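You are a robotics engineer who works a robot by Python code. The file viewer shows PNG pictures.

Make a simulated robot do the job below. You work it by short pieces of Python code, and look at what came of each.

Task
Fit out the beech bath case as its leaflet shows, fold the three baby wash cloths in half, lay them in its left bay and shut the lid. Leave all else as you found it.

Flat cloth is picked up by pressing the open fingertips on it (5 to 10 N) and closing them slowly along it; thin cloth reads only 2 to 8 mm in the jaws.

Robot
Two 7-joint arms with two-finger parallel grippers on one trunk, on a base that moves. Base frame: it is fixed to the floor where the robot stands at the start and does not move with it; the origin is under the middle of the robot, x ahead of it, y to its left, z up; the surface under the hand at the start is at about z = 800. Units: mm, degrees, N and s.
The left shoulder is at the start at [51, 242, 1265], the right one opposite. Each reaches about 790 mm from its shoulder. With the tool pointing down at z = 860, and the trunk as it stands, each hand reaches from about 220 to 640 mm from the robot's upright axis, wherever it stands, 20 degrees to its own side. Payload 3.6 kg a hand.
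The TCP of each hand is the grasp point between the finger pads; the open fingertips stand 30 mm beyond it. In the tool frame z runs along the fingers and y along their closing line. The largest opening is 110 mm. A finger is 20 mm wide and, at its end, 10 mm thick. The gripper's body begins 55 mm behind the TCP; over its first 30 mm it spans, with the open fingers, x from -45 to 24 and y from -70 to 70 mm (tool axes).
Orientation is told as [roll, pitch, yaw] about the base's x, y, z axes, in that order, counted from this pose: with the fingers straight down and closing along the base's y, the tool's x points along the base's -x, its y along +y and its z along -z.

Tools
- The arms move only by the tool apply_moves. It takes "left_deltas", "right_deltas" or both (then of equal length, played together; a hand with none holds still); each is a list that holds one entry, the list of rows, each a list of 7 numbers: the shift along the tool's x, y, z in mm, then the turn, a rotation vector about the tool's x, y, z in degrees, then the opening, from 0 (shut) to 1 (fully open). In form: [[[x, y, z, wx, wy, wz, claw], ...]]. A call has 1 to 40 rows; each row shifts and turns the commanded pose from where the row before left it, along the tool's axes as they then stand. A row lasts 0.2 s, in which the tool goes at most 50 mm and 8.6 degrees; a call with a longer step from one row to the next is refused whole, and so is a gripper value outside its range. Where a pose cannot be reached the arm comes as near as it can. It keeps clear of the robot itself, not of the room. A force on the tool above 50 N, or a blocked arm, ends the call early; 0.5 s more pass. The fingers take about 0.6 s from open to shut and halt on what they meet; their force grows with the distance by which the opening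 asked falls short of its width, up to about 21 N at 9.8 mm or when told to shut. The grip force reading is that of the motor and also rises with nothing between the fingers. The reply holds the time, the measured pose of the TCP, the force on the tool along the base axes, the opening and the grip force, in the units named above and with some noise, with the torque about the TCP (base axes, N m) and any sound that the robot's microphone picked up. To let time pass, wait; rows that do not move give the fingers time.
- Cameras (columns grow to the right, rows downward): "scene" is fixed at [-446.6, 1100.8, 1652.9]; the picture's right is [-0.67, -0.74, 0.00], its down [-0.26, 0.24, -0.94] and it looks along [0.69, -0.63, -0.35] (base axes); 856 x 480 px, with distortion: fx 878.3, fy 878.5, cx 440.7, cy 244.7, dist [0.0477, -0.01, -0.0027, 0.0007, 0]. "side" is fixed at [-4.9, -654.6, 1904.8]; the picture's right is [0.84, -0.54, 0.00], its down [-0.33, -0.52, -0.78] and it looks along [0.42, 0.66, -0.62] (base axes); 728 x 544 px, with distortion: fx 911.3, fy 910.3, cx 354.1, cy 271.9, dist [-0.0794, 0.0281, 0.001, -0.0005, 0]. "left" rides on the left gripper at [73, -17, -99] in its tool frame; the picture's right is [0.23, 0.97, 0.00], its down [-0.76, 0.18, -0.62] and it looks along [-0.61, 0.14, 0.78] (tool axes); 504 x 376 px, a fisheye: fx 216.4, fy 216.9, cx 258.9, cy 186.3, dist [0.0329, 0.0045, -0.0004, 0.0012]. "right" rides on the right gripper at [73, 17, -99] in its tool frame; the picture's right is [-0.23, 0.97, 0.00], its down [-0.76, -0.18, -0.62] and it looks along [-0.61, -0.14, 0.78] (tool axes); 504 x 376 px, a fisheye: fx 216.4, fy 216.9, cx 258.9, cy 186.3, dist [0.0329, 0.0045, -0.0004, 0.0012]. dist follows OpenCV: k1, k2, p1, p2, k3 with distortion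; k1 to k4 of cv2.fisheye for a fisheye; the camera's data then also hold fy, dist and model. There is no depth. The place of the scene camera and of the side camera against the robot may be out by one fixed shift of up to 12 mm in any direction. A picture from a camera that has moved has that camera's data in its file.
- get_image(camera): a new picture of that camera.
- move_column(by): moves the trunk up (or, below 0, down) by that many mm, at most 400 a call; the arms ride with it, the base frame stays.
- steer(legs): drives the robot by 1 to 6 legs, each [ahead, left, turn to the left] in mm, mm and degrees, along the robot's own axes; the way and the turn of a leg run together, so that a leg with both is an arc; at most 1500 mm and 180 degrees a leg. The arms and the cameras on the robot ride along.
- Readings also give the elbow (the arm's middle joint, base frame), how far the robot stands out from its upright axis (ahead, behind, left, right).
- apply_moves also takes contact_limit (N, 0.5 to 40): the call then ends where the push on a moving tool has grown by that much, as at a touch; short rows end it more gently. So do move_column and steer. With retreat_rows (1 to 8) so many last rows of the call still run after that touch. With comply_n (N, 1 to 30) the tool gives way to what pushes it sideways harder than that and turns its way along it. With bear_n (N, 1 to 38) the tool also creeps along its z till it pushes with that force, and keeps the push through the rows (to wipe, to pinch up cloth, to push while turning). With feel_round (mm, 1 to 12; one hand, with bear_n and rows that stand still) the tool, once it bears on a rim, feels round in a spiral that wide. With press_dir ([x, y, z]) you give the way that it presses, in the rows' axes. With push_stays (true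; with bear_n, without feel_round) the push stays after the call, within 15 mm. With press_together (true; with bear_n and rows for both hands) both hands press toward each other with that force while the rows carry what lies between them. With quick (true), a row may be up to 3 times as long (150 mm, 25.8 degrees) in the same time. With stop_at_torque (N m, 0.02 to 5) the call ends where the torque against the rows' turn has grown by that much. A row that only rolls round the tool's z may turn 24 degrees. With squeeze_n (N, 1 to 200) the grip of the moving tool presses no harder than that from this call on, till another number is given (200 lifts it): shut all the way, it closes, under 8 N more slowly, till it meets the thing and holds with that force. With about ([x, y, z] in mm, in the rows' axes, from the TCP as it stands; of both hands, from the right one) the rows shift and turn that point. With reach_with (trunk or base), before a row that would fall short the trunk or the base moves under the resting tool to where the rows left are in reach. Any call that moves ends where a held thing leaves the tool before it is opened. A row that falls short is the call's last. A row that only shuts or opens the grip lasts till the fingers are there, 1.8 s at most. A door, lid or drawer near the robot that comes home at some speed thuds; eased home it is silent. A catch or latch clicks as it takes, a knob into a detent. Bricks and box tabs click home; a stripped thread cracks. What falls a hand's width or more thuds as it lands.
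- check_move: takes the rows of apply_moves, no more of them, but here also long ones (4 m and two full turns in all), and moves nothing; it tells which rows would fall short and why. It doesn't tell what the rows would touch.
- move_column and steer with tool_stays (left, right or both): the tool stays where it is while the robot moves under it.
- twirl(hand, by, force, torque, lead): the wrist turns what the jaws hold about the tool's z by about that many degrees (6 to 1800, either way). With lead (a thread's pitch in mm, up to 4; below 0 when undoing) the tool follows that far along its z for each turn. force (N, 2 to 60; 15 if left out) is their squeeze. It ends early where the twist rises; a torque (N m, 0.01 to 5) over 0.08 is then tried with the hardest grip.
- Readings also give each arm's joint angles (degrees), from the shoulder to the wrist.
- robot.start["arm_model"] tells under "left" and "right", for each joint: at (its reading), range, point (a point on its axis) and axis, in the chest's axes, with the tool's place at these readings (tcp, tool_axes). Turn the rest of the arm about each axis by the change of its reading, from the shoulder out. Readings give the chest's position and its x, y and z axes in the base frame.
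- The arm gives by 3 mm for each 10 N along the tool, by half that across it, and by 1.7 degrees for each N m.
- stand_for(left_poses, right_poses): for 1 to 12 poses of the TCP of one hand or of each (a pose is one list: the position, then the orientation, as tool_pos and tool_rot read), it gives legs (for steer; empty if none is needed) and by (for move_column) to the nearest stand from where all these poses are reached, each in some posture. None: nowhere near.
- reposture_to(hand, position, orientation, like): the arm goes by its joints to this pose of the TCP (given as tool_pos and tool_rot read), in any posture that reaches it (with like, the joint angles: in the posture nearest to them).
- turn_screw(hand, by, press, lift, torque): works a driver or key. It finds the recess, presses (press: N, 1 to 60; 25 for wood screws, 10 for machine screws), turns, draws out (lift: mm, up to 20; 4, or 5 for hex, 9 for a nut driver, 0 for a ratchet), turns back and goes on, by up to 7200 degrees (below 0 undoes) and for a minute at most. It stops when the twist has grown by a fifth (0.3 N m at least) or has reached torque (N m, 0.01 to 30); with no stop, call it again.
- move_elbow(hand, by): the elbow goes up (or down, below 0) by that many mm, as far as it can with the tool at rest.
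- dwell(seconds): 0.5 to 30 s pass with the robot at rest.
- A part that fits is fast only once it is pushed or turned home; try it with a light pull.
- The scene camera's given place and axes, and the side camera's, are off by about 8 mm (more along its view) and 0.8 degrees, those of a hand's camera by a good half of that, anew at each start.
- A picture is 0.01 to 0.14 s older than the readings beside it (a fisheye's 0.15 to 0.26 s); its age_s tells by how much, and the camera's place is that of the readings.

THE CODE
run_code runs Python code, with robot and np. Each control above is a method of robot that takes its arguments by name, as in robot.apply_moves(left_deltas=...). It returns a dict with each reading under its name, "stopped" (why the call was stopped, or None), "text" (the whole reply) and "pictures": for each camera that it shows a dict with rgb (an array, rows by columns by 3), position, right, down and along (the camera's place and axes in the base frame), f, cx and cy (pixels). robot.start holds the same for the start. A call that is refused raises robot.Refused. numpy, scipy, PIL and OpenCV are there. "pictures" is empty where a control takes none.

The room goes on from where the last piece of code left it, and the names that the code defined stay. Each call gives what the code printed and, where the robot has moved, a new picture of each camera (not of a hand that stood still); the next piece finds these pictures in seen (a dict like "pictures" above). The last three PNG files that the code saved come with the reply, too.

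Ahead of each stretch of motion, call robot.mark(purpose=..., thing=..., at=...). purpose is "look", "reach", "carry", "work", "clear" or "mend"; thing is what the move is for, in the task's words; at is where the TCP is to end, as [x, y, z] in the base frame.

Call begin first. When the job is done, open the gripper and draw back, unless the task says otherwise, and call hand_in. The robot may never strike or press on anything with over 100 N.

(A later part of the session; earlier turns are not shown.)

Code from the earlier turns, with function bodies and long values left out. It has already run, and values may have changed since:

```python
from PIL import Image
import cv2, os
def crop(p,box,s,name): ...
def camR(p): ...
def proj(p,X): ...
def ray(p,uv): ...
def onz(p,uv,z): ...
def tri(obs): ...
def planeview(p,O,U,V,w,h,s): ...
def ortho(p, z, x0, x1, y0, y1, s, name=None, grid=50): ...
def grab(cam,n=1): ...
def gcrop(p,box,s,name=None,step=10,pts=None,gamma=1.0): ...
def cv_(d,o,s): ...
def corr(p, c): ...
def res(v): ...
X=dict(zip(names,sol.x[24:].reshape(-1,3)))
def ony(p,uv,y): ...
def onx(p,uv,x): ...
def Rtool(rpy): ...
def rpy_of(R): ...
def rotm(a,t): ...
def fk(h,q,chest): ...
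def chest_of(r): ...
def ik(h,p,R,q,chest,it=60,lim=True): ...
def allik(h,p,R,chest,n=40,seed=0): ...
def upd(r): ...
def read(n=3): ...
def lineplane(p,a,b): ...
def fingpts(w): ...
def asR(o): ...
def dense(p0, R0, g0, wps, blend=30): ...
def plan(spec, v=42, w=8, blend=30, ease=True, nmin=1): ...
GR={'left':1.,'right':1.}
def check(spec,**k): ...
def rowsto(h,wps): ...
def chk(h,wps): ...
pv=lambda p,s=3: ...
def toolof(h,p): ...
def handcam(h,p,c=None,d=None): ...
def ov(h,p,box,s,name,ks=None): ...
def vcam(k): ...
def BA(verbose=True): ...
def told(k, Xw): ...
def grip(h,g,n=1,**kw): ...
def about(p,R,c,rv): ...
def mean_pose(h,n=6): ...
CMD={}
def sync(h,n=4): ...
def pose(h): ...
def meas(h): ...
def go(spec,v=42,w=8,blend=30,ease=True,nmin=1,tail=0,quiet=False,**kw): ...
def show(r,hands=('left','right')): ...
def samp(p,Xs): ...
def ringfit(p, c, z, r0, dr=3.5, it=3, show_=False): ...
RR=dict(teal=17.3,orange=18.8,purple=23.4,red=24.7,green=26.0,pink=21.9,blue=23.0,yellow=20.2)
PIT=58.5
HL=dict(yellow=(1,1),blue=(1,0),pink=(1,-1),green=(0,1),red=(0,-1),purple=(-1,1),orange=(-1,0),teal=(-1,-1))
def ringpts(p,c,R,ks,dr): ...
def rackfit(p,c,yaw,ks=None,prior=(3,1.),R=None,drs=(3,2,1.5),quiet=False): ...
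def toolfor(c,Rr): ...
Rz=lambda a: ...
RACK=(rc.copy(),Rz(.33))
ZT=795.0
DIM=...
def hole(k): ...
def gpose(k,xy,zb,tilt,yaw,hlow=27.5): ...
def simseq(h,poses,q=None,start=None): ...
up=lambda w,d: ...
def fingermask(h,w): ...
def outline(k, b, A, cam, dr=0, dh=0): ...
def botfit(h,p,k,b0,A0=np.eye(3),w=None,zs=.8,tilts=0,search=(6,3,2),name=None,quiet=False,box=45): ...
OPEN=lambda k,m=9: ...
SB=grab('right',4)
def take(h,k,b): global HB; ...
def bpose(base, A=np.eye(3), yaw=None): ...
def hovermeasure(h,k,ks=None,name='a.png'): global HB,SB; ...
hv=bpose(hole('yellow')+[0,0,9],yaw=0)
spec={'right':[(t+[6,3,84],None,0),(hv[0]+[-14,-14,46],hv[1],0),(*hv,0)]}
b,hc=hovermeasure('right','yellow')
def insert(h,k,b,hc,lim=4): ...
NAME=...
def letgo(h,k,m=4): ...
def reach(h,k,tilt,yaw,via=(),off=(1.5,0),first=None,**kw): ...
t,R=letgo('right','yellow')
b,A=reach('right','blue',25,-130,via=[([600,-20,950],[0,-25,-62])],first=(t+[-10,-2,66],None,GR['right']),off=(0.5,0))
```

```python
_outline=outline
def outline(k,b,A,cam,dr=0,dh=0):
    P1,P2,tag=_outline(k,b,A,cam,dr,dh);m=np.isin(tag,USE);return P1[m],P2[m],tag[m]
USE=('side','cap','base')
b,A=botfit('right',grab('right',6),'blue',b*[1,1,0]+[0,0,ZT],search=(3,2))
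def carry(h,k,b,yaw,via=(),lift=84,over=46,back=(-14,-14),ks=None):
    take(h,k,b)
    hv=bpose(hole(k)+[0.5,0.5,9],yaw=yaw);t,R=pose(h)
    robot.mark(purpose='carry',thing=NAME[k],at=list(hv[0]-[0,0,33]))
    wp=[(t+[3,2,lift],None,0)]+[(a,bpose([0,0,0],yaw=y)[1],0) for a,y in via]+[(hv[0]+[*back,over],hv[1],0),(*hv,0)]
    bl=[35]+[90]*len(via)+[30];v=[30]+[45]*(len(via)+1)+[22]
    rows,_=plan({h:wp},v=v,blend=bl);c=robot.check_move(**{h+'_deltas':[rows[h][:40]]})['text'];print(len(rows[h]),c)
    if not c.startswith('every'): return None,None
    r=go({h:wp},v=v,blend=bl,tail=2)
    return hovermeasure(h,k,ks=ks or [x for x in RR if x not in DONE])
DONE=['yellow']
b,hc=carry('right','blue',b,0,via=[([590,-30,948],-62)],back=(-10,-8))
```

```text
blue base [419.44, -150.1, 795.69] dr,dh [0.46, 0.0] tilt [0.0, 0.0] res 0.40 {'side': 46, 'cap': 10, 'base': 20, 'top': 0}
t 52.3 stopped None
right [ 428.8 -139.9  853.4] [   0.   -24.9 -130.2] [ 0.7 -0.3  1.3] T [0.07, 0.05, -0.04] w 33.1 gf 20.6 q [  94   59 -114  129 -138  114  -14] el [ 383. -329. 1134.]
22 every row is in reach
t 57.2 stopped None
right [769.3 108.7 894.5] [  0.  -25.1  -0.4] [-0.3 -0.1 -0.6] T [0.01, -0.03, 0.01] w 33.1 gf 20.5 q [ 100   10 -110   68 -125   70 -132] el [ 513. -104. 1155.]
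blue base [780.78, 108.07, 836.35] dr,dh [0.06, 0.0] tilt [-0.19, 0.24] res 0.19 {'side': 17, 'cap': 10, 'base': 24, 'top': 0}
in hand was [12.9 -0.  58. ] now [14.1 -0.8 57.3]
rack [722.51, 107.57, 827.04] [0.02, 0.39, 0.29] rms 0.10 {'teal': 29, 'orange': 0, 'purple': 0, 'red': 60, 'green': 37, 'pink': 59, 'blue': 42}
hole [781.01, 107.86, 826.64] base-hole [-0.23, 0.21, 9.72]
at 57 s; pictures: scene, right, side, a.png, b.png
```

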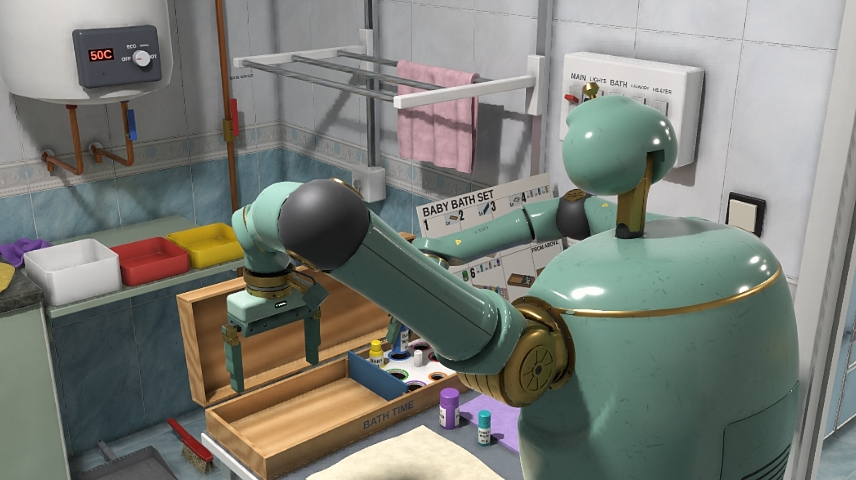

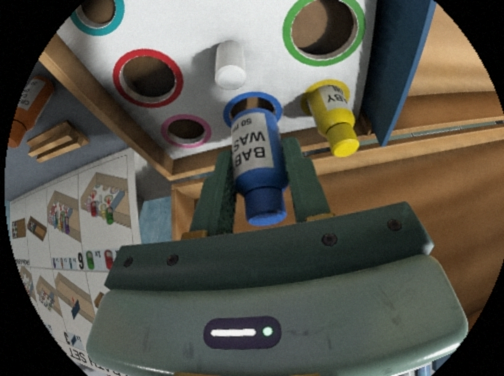

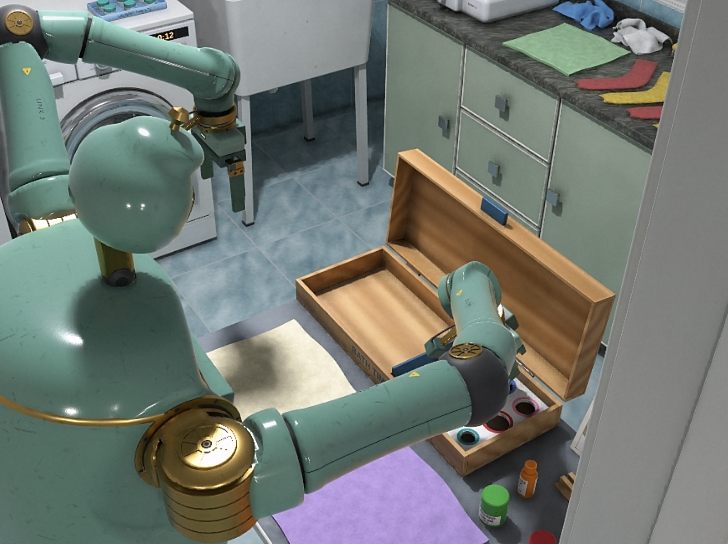

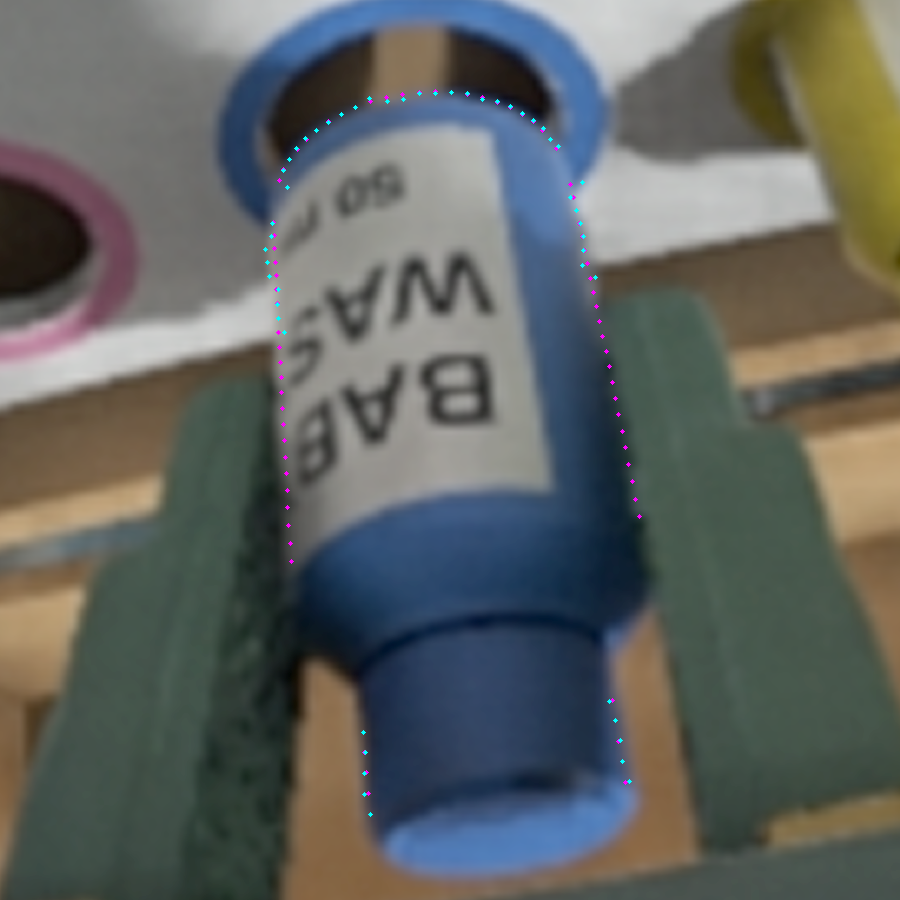

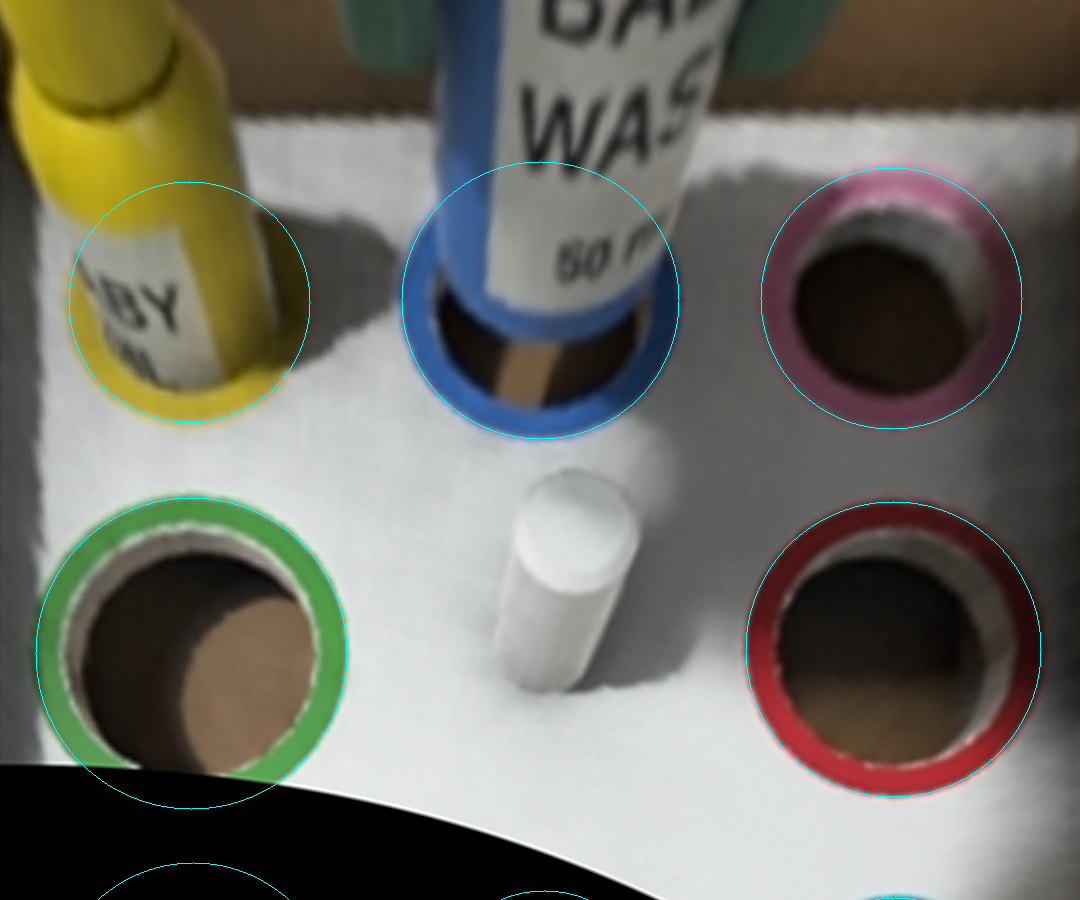

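```python
dep=insert('right','blue',b,hc)
_gpose=gpose
def gpose(k,xy,zb,tilt,yaw,hlow=29): return _gpose(k,xy,zb,tilt,yaw,hlow)
if dep>21:
    DONE.append('blue');t,R=letgo('right','blue')
    b,A=reach('right','pink',22,-88,via=[([625,-25,950],[0,-24,-44])],first=(t+[-10,-2,66],None,GR['right']),off=(-0.5,-1))
```

```text
t 59.6 stopped stopped in row 9 (right hand): the force on the tool changed by as much as was asked; the commanded pose now lies on the row's line, as far along as the tool got
right [770.7 109.  859.9] [  0. -25.   0.] [-0.4  0.1 -0.6] T [-0.02, -0.04, -0.01] w 33.1 gf 21.2 q [  96    9 -111   65 -126   66 -131] el [ 512.  -97. 1133.]
base now [782.2 108.2 802. ] depth under plate 24.6
t 60.5 stopped None
right [770.3 109.1 859.9] [  0. -25.   0.] [-0.2 -0.3  0.6] T [0.0, -0.06, 0.01] w 42.1 gf 0.1 q [  96    9 -111   65 -126   66 -131] el [ 512.  -97. 1133.]
17 every row is in reach
t 64.4 stopped None
right [ 492.3 -128.8  855.1] [ -0.1 -21.7 -88.1] [ 0.5 -0.1  1.9] T [0.12, 0.07, -0.03] w 49.0 gf 0.1 q [ 103   52 -122  128 -146  105  -45] el [ 413. -307. 1158.]
pink base [492.95, -139.03, 795.24] dr,dh [0.13, -0.0] tilt [-0.0, 0.0] res 0.25 {'side': 39, 'cap': 10, 'base': 23, 'top': 0}
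axis in tool at h=40: [-1.9  0.2 21.9]
at 64 s; pictures: scene, right, side, a.png
```

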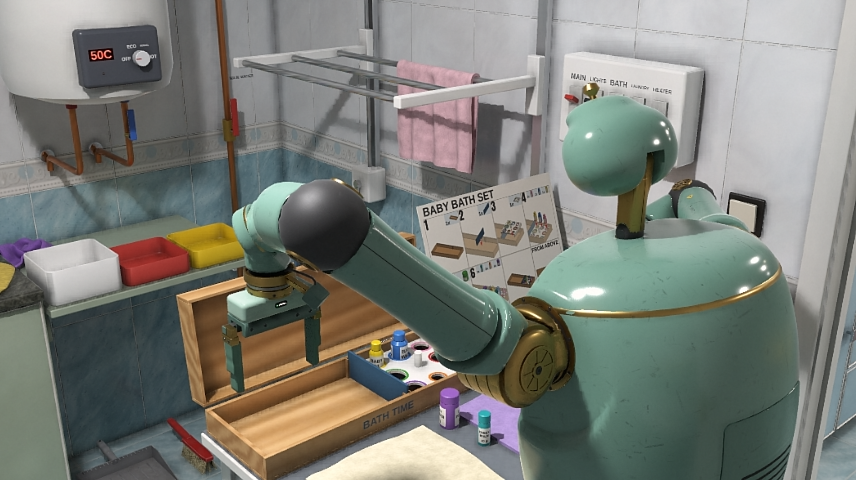

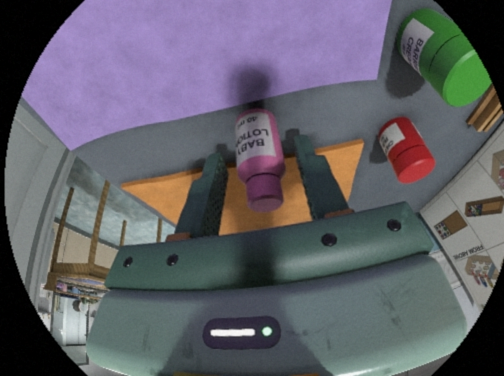

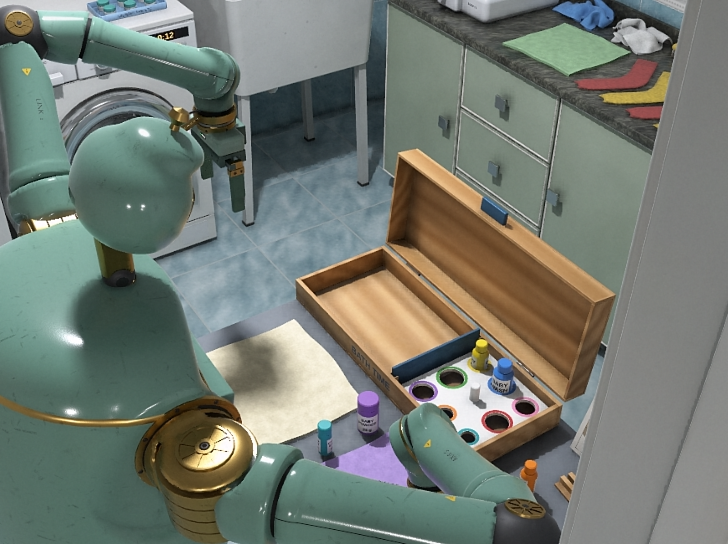

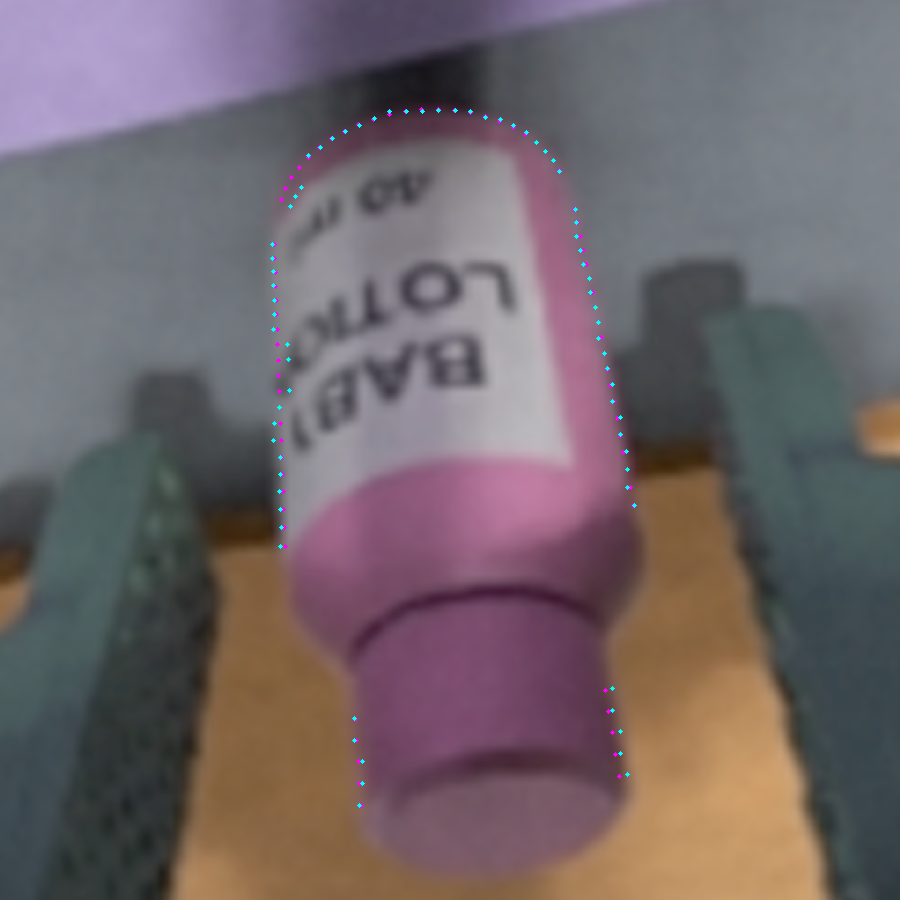

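```python
b,hc=carry('right','pink',b,0,via=[([635,-50,945],-42)],back=(-12,-8),over=42)
```

```text
t 65.0 stopped None
right [ 492.2 -128.   855. ] [  0.1 -21.8 -88.1] [ 0.7 -1.4  3.3] T [0.05, 0.08, -0.01] w 29.9 gf 21.5 q [ 103   52 -122  128 -146  105  -45] el [ 414. -307. 1158.]
17 every row is in reach
t 68.9 stopped None
right [771.3  51.8 896.3] [ -0.3 -21.9  -0.1] [-0.4 -0.2 -0.4] T [0.02, -0.03, 0.01] w 29.9 gf 20.5 q [ 102   17 -112   71 -120   69 -138] el [ 507. -144. 1163.]
pink base [780.29, 51.04, 836.3] dr,dh [0.12, 0.0] tilt [-0.44, 0.33] res 0.24 {'side': 19, 'cap': 10, 'base': 24, 'top': 0}
in hand was [13.  -0.  59.1] now [13.7 -0.7 58.6]
rack [721.83, 107.32, 826.61] [0.01, 0.03, 0.38] rms 0.09 {'teal': 0, 'orange': 0, 'purple': 0, 'red': 60, 'green': 35, 'pink': 31}
hole [780.71, 49.21, 826.57] base-hole [-0.43, 1.83, 9.73]
at 69 s; pictures: scene, right, side, a.png, b.png
```

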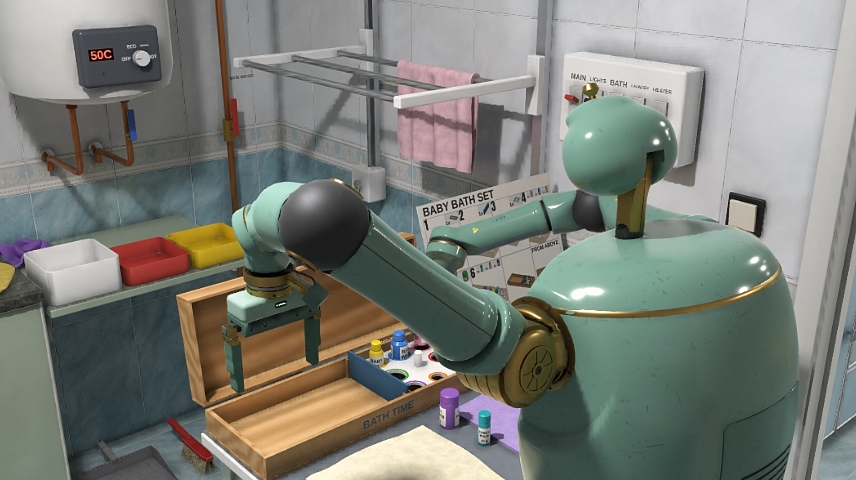

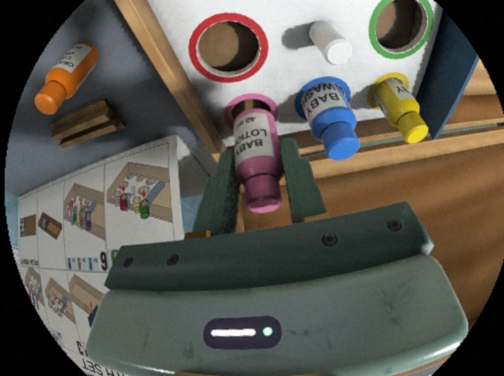

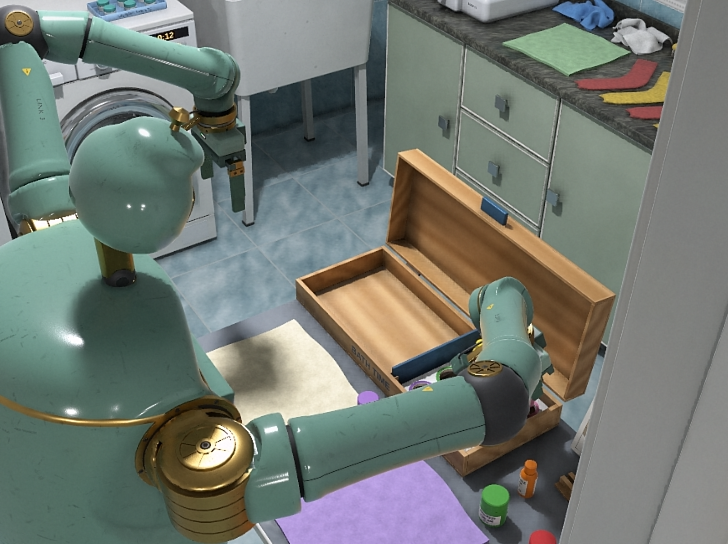

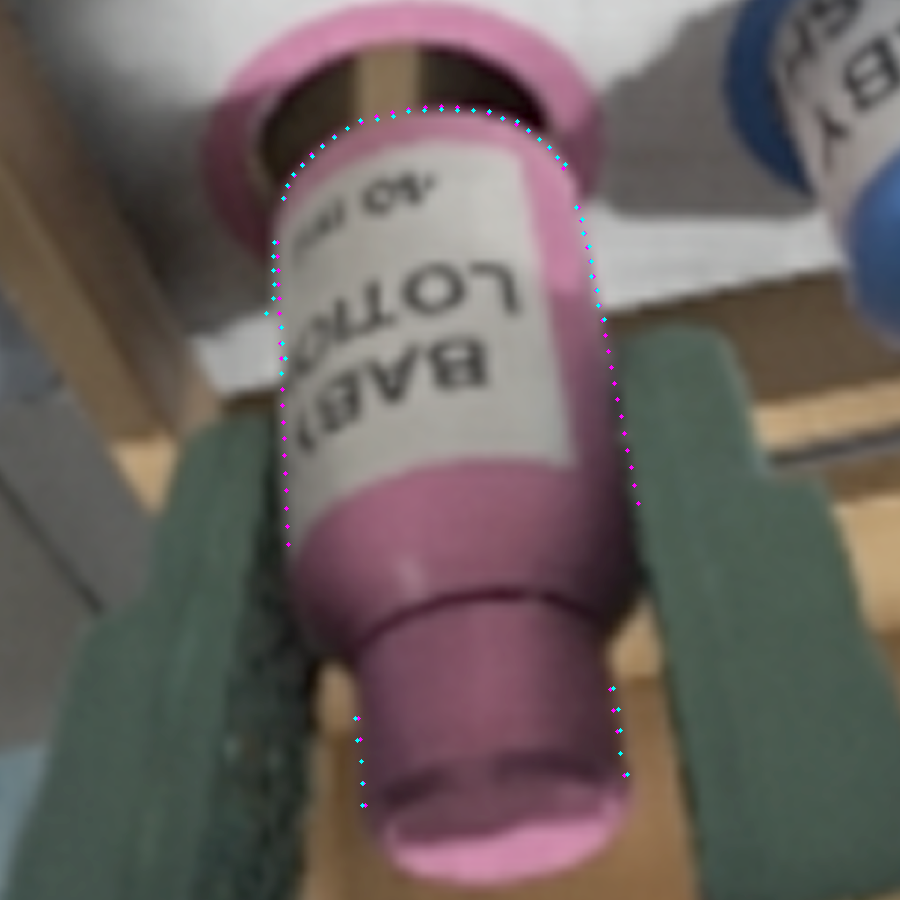

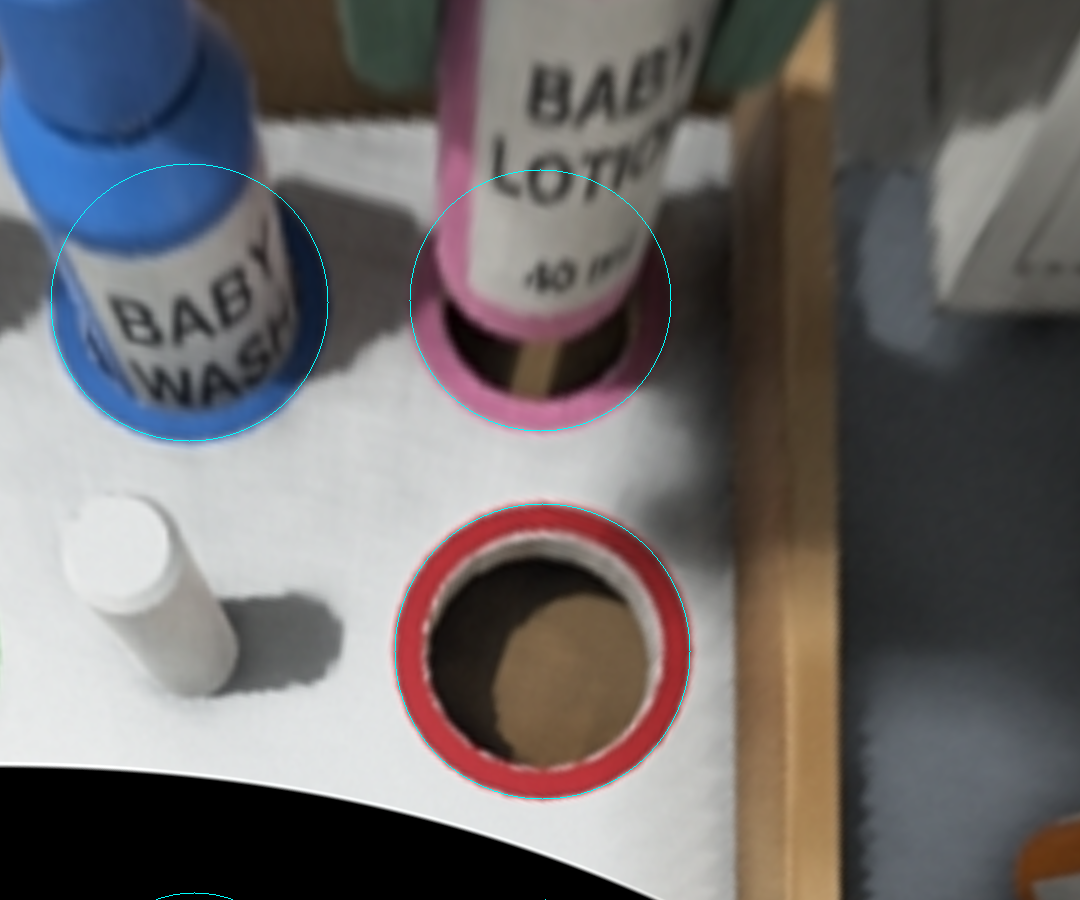

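```python
dep=insert('right','pink',b,hc)
HLOW=dict(green=32,red=30)
def gpose(k,xy,zb,tilt,yaw): return _gpose(k,xy,zb,tilt,yaw,HLOW.get(k,29))
if dep>21:
    DONE.append('pink');t,R=letgo('right','pink',3.5)
    b,A=reach('right','green',24,-5,first=(t+[-10,0,62],None,GR['right']),off=(1.5,0))
```

```text
t 71.3 stopped stopped in row 9 (right hand): the force on the tool changed by as much as was asked; the commanded pose now lies on the row's line, as far along as the tool got
right [772.4  50.4 861.1] [ -0.3 -21.9  -0.2] [-0.4 -0.1 -0.4] T [0.01, -0.03, 0.01] w 29.9 gf 21.3 q [  98   16 -112   68 -121   66 -137] el [ 508. -138. 1141.]
base now [781.5  49.4 801.6] depth under plate 24.9
t 72.1 stopped None
right [771.9  50.5 860.9] [ -0.3 -21.9  -0.2] [-0.4 -0.2  0. ] T [0.03, -0.03, 0.0] w 37.7 gf 0.1 q [  98   16 -112   68 -121   66 -137] el [ 508. -138. 1141.]
10 every row is in reach
t 74.6 stopped None
right [607.4 -75.3 857.9] [  0.2 -24.   -5.3] [-0.2 -0.3 -0.1] T [0.03, -0.03, 0.02] w 59.1 gf 0.0 q [ 105   50 -123  119 -148   70 -110] el [ 421. -300. 1168.]
green base [620.86, -74.32, 795.14] dr,dh [0.14, 0.0] tilt [-0.0, 0.0] res 0.40 {'side': 46, 'cap': 0, 'base': 23, 'top': 0}
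axis in tool at h=40: [-3.1  2.  26. ]
at 75 s; pictures: scene, right, side, a.png
```

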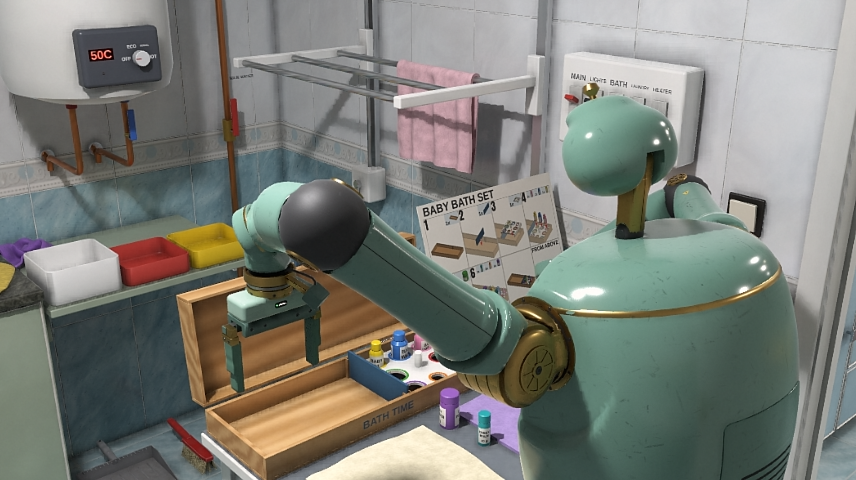

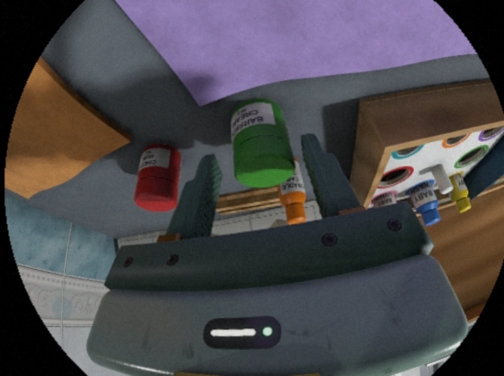

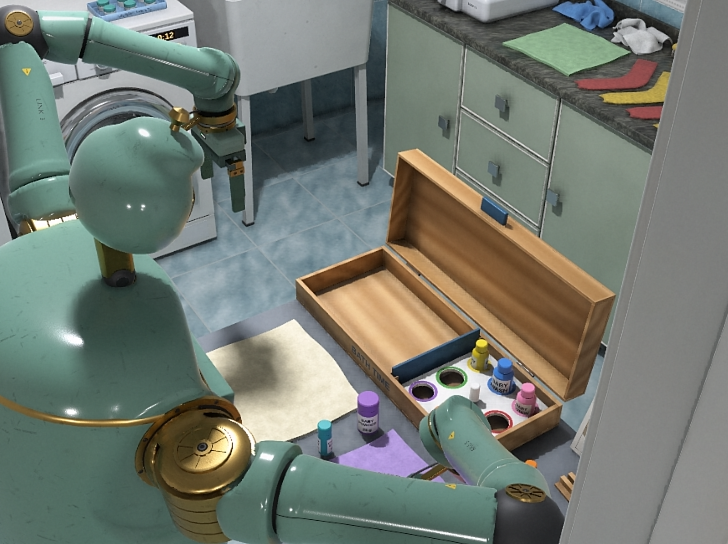

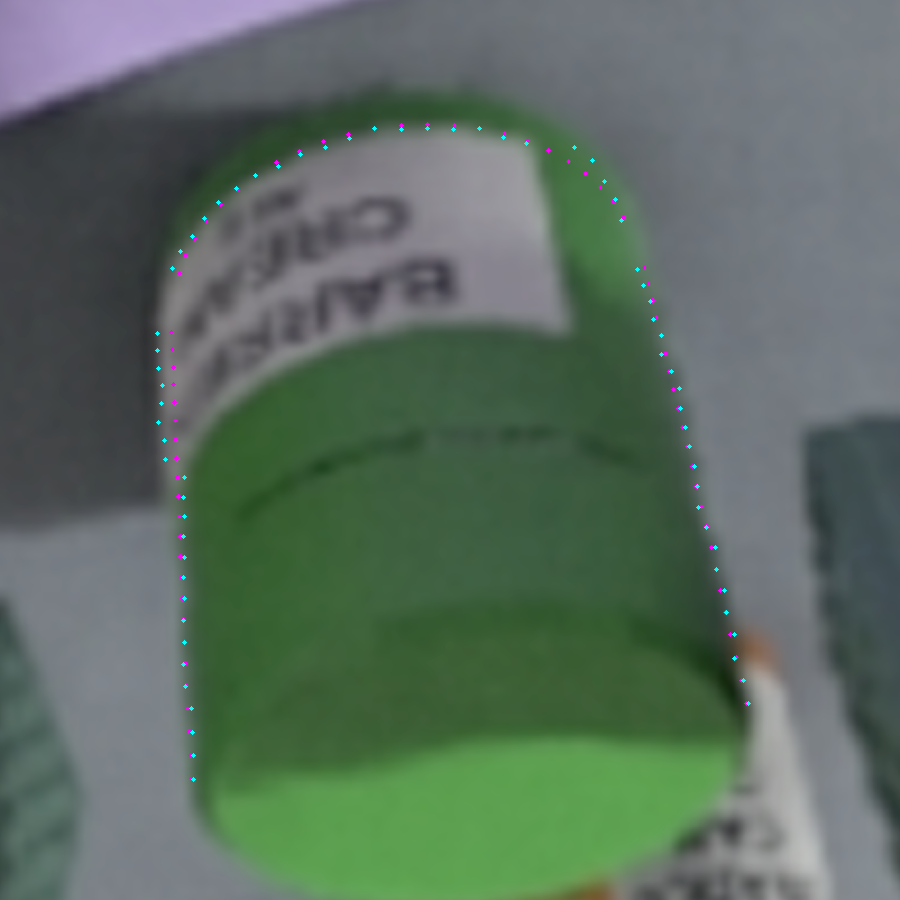

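```python
USE=('side','cap','base','top')
b,A=botfit('right',grab('right',6),'green',[617.3,-74.6,ZT],search=(2,1.6,1.6),name='a.png',box=55)
```

```text
green base [617.27, -73.85, 794.96] dr,dh [-0.15, 1.18] tilt [-0.0, 0.0] res 0.30 {'side': 45, 'cap': 0, 'base': 19, 'top': 15}
at 75 s; pictures: a.png
```

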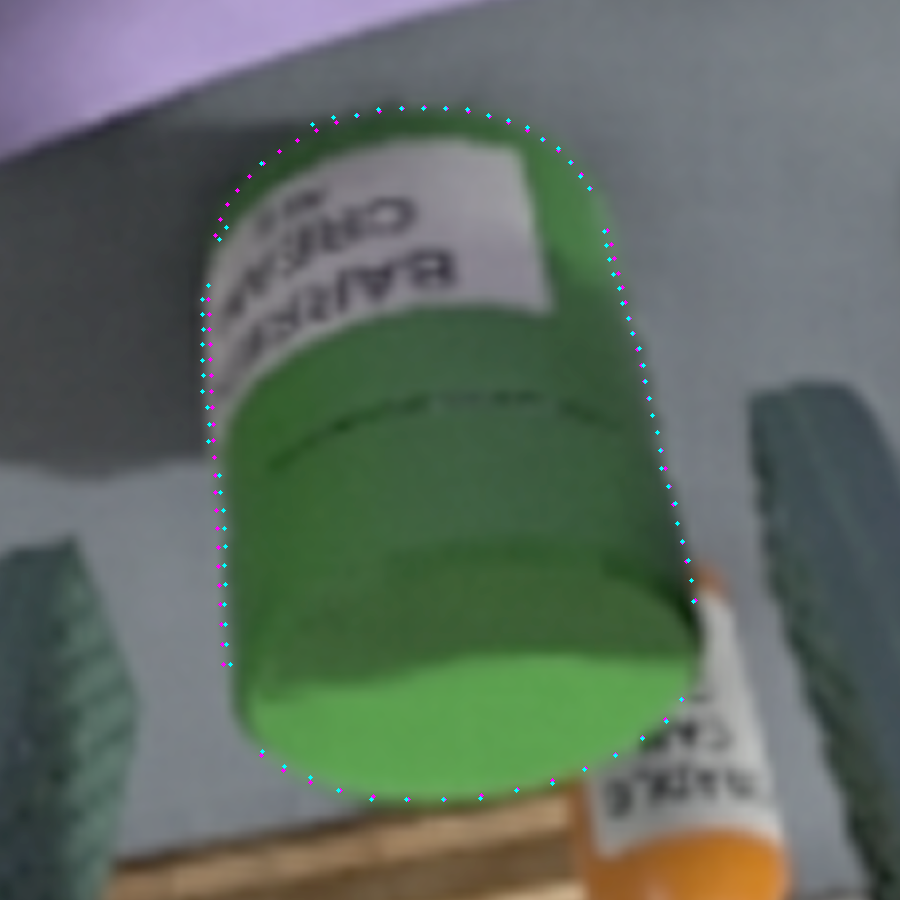

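```python
DIM['green']=(20,50.5,20,50.5)
_botfit=botfit
def botfit(h,p,k,b0,A0=np.eye(3),**kw):
    if 'tilts' in kw: kw['search']=(2.2,1.6,1.6)
    kw.setdefault('box',55)
    return _botfit(h,p,k,b0,A0,**kw)
b,hc=carry('right','green',b,0,lift=76,back=(-18,-10),over=38)
```

```text
t 75.6 stopped None
right [607.  -74.8 858.7] [  0.3 -24.   -5.2] [0.4 0.4 1.4] T [0.04, -0.05, 0.02] w 38.4 gf 21.0 q [ 105   50 -123  120 -148   70 -110] el [ 420. -300. 1168.]
11 every row is in reach
t 78.4 stopped None
right [712.  167.8 899.5] [  0. -24.   0.] [-0.3 -0.3 -0.5] T [0.04, -0.02, 0.03] w 38.4 gf 21.1 q [ 103    5 -112   77 -128   75 -121] el [ 514.  -78. 1168.]
green base [721.57, 167.97, 836.62] dr,dh [0.02, 0.73] tilt [-0.24, 0.07] res 0.20 {'side': 23, 'cap': 0, 'base': 23, 'top': 11}
in hand was [16.5  0.  61.2] now [16.7  0.1 61. ]
rack [720.84, 107.66, 827.0] [-0.07, 0.37, 0.26] rms 0.10 {'teal': 60, 'orange': 60, 'purple': 54, 'red': 60, 'green': 34}
hole [720.57, 166.16, 826.93] base-hole [1.0, 1.81, 9.69]
at 78 s; pictures: scene, right, side, a.png, b.png
```

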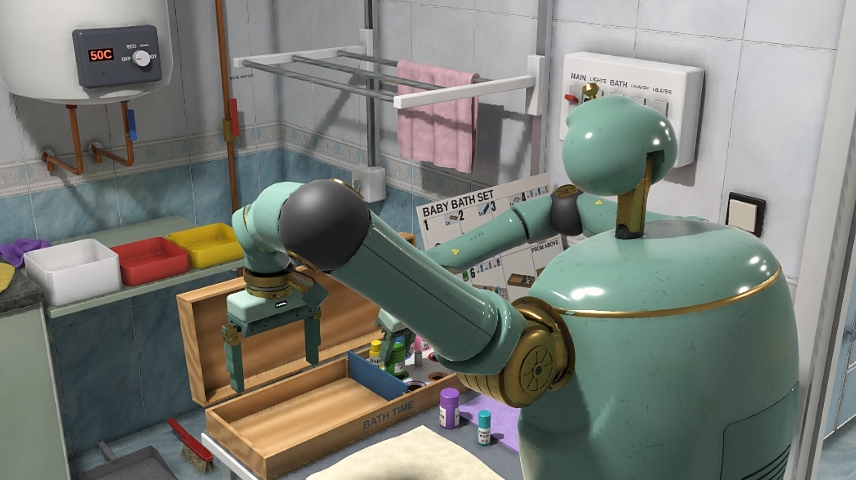

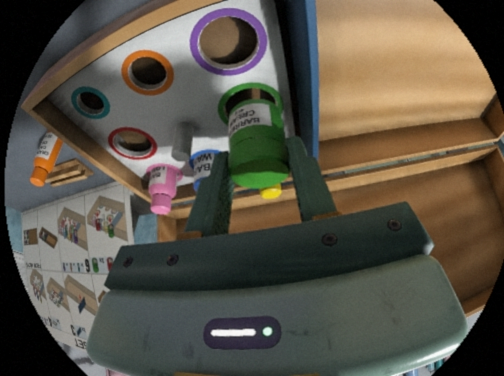

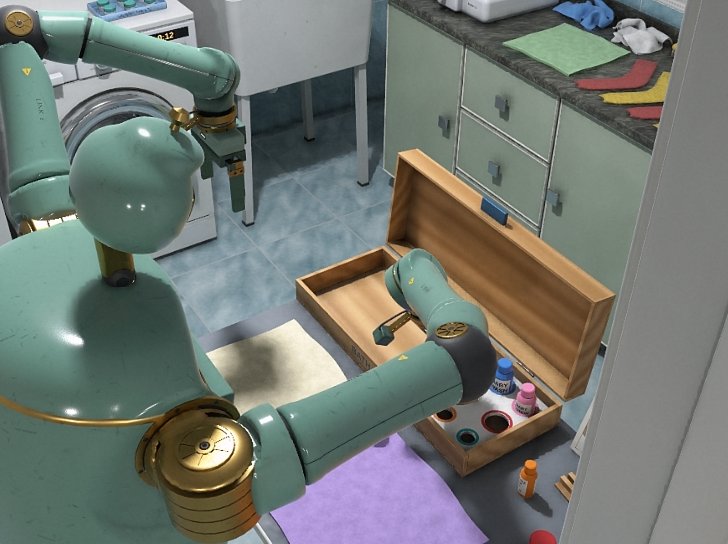

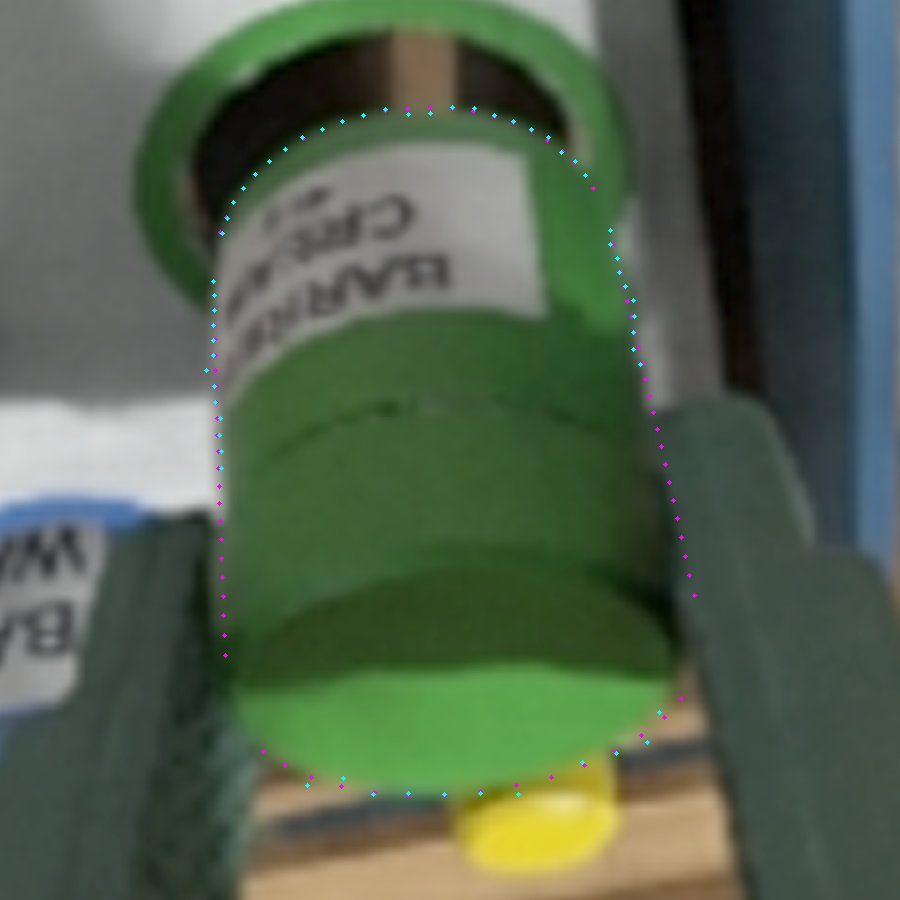

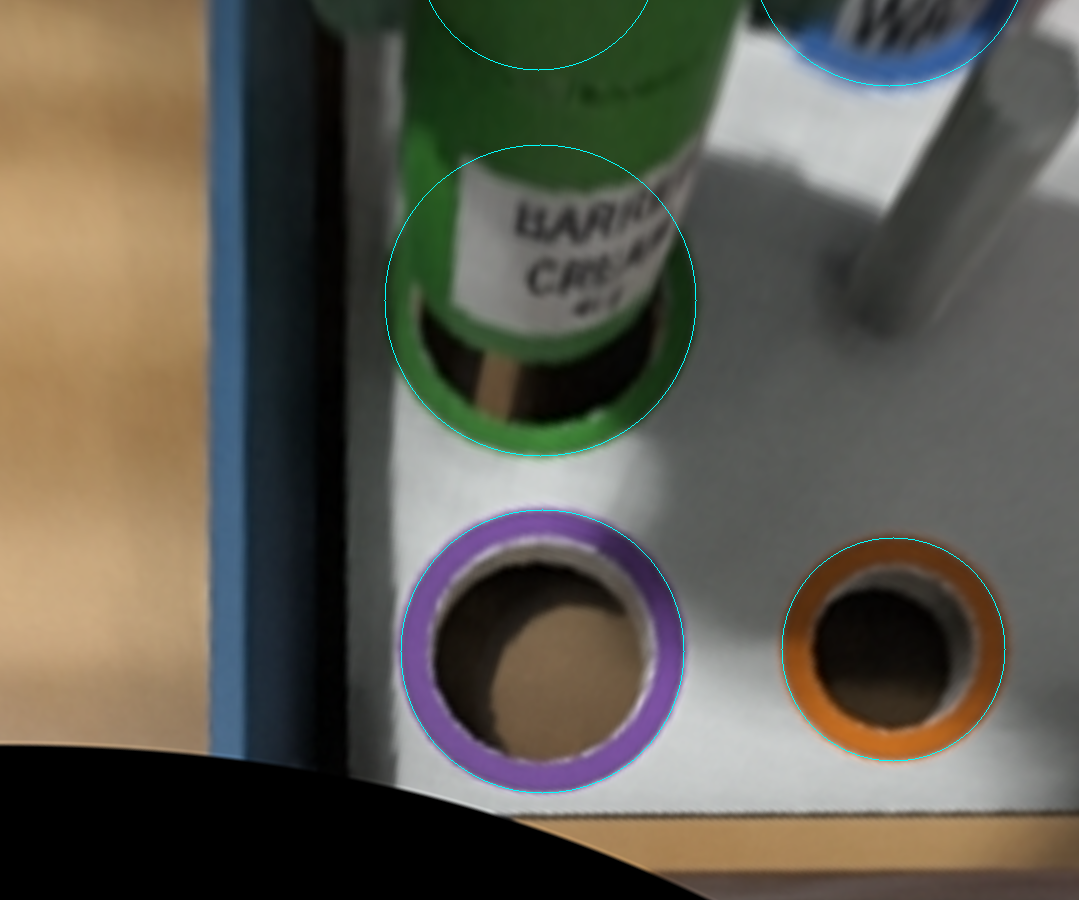

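```python
def botfit(h,p,k,b0,A0=np.eye(3),**kw):
    if 'tilts' in kw: kw['search']=(2.2,1.6,1.6)
    kw.setdefault('search',(3,2,1.6));kw.setdefault('box',55)
    return _botfit(h,p,k,b0,A0,**kw)
dep=insert('right','green',b,hc)
if dep>21:
    DONE.append('green');t,R=letgo('right','green',2.5)
    b,A=reach('right','red',24,-10,first=(t+[-10,-2,56],None,GR['right']),off=(1.8,1))
```

```text
t 80.8 stopped stopped in row 9 (right hand): the force on the tool changed by as much as was asked; the commanded pose now lies on the row's line, as far along as the tool got
right [712.  166.4 866.5] [  0.  -23.9   0. ] [-0.3 -0.5 -0.5] T [0.06, -0.02, 0.03] w 38.4 gf 21.5 q [  99    4 -113   75 -130   72 -119] el [ 514.  -74. 1147.]
base now [721.4 166.5 803.9] depth under plate 23.0
t 81.3 stopped None
right [711.6 165.7 865.7] [  0.  -23.9   0. ] [-0.2 -0.4  0. ] T [0.06, -0.01, 0.03] w 45.3 gf 0.0 q [  99    5 -113   75 -130   72 -119] el [ 514.  -75. 1147.]
13 every row is in reach
t 84.4 stopped None
right [ 613.9 -167.1  856.2] [  0.1 -24.  -10.2] [-0.2 -0.5  0.4] T [0.07, 0.01, 0.03] w 55.4 gf 0.1 q [ 108   62 -127  116 -144   63 -118] el [ 367. -342. 1170.]
Traceback (most recent call last):
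  File "code43", line 14, in reach
    p=grab(h,4);b,A=botfit(h,p,k,[*(X[k][:2]+off),ZT],name='a.png')
                    ~~~~~~^^^^^^^^^^^^^^^^^^^^^^^^^^^^^^^^^^^^^^^^^
  File "code50", line 5, in botfit
    return _botfit(h,p,k,b0,A0,**kw)
  File "code40", line 47, in botfit
    sol=least_squares(f,v,loss='soft_l1');v=sol.x
  File "code40", line 45, in f
    e=((proj(q,model(v)[0])-E)*n).sum(1)[ok]/.5
        ~~~~~~~~~~~~~~~~~~~^~
ValueError: operands could not be broadcast together with shapes (83,2) (85,2)
at 84 s; pictures: scene, right, side
```

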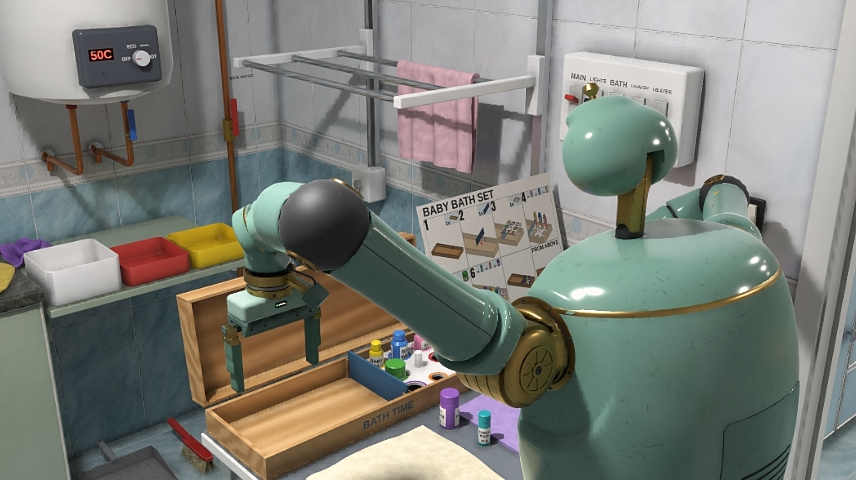

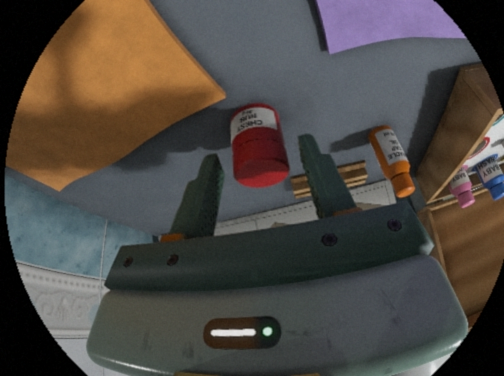

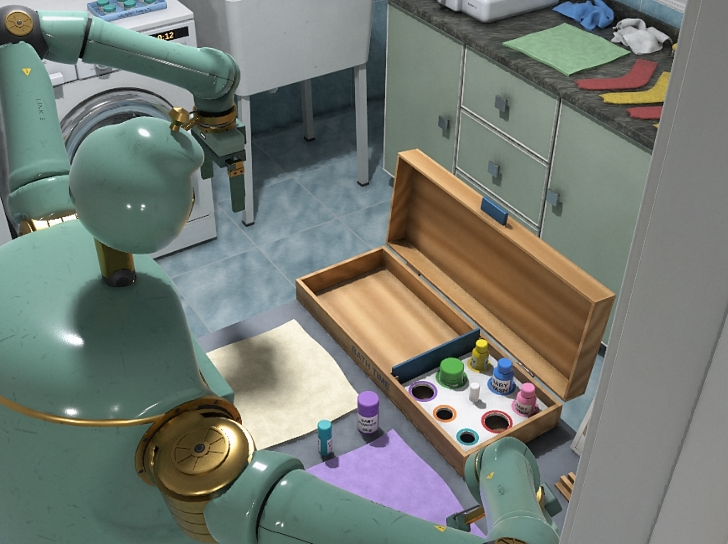

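```python
def outline(k,b,A,cam,dr=0,dh=0):
    P1,P2,tag=_outline(k,b,A,cam,dr,0);s=np.isin(tag,('top','cap'))[:,None]*A[:,2]*dh
    m=np.isin(tag,USE);return (P1+s)[m],(P2+s)[m],tag[m]
DIM['red']=(18.5,50,18.5,50)
b,A=botfit('right',grab('right',6),'red',[*(X['red'][:2]+[1.8,1]),ZT],name='a.png')
```

```text
red base [625.04, -168.75, 794.68] dr,dh [-0.33, -0.83] tilt [-0.0, 0.0] res 0.22 {'side': 46, 'cap': 0, 'base': 18, 'top': 15}
at 84 s; pictures: a.png
```

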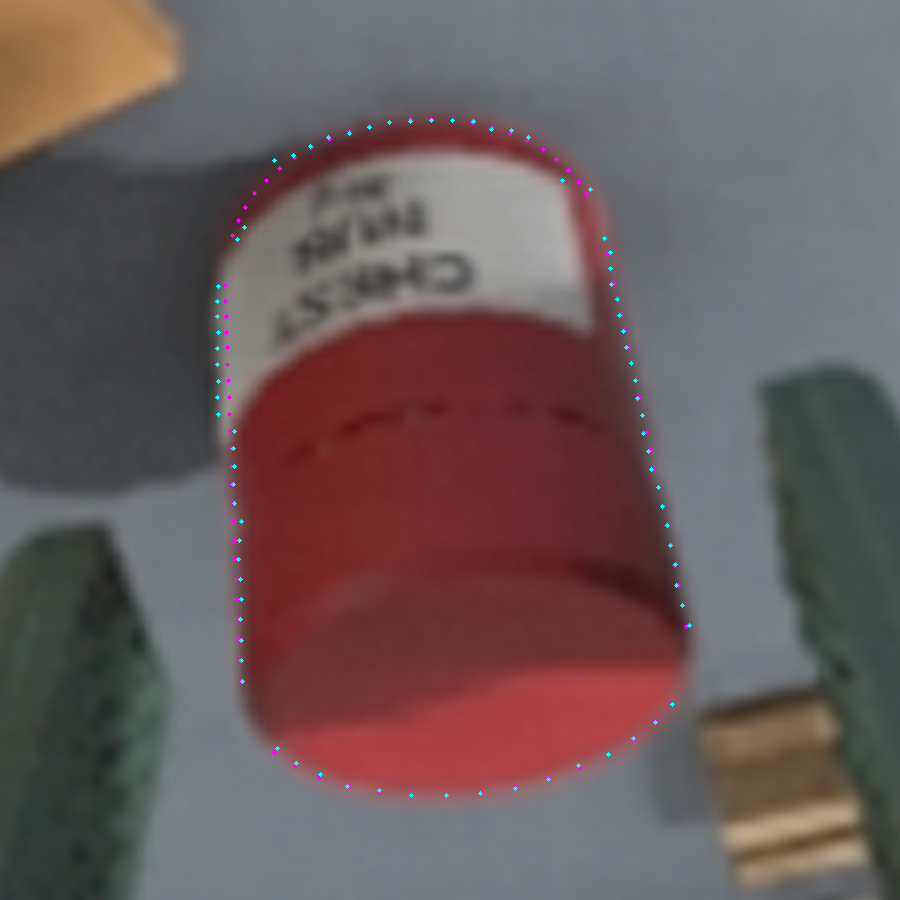

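```python
DIM['red']=(18.4,49.3,18.4,49.3);RACK=(np.array([721.0,107.2,826.9]),Rz(.33))
b,hc=carry('right','red',b,0,lift=82,back=(-14,-12),over=40)
```

```text
t 85.4 stopped None
right [ 613.6 -167.1  855.9] [  0.1 -24.  -10.2] [-0.8 -0.4  1.9] T [0.03, 0.03, 0.02] w 35.2 gf 21.3 q [ 108   62 -127  116 -144   63 -118] el [ 367. -342. 1170.]
11 every row is in reach
t 88.1 stopped None
right [710.4  49.2 897. ] [  0.2 -24.1  -0.3] [-0.3 -0.3 -0.5] T [0.04, -0.03, 0.01] w 35.2 gf 20.6 q [ 105   25 -115   92 -130   70 -122] el [ 495. -182. 1179.]
red base [721.41, 48.55, 835.34] dr,dh [0.03, 0.09] tilt [-0.1, 0.09] res 0.37 {'side': 19, 'cap': 0, 'base': 22, 'top': 12}
in hand was [14.8 -0.  60.6] now [14.8 -0.8 60.5]
rack [720.93, 107.52, 827.17] [-0.1, 0.13, 0.34] rms 0.09 {'teal': 60, 'orange': 53, 'purple': 40, 'red': 34}
hole [721.27, 49.02, 827.27] base-hole [0.14, -0.47, 8.07]
at 88 s; pictures: scene, right, side, a.png, b.png
```

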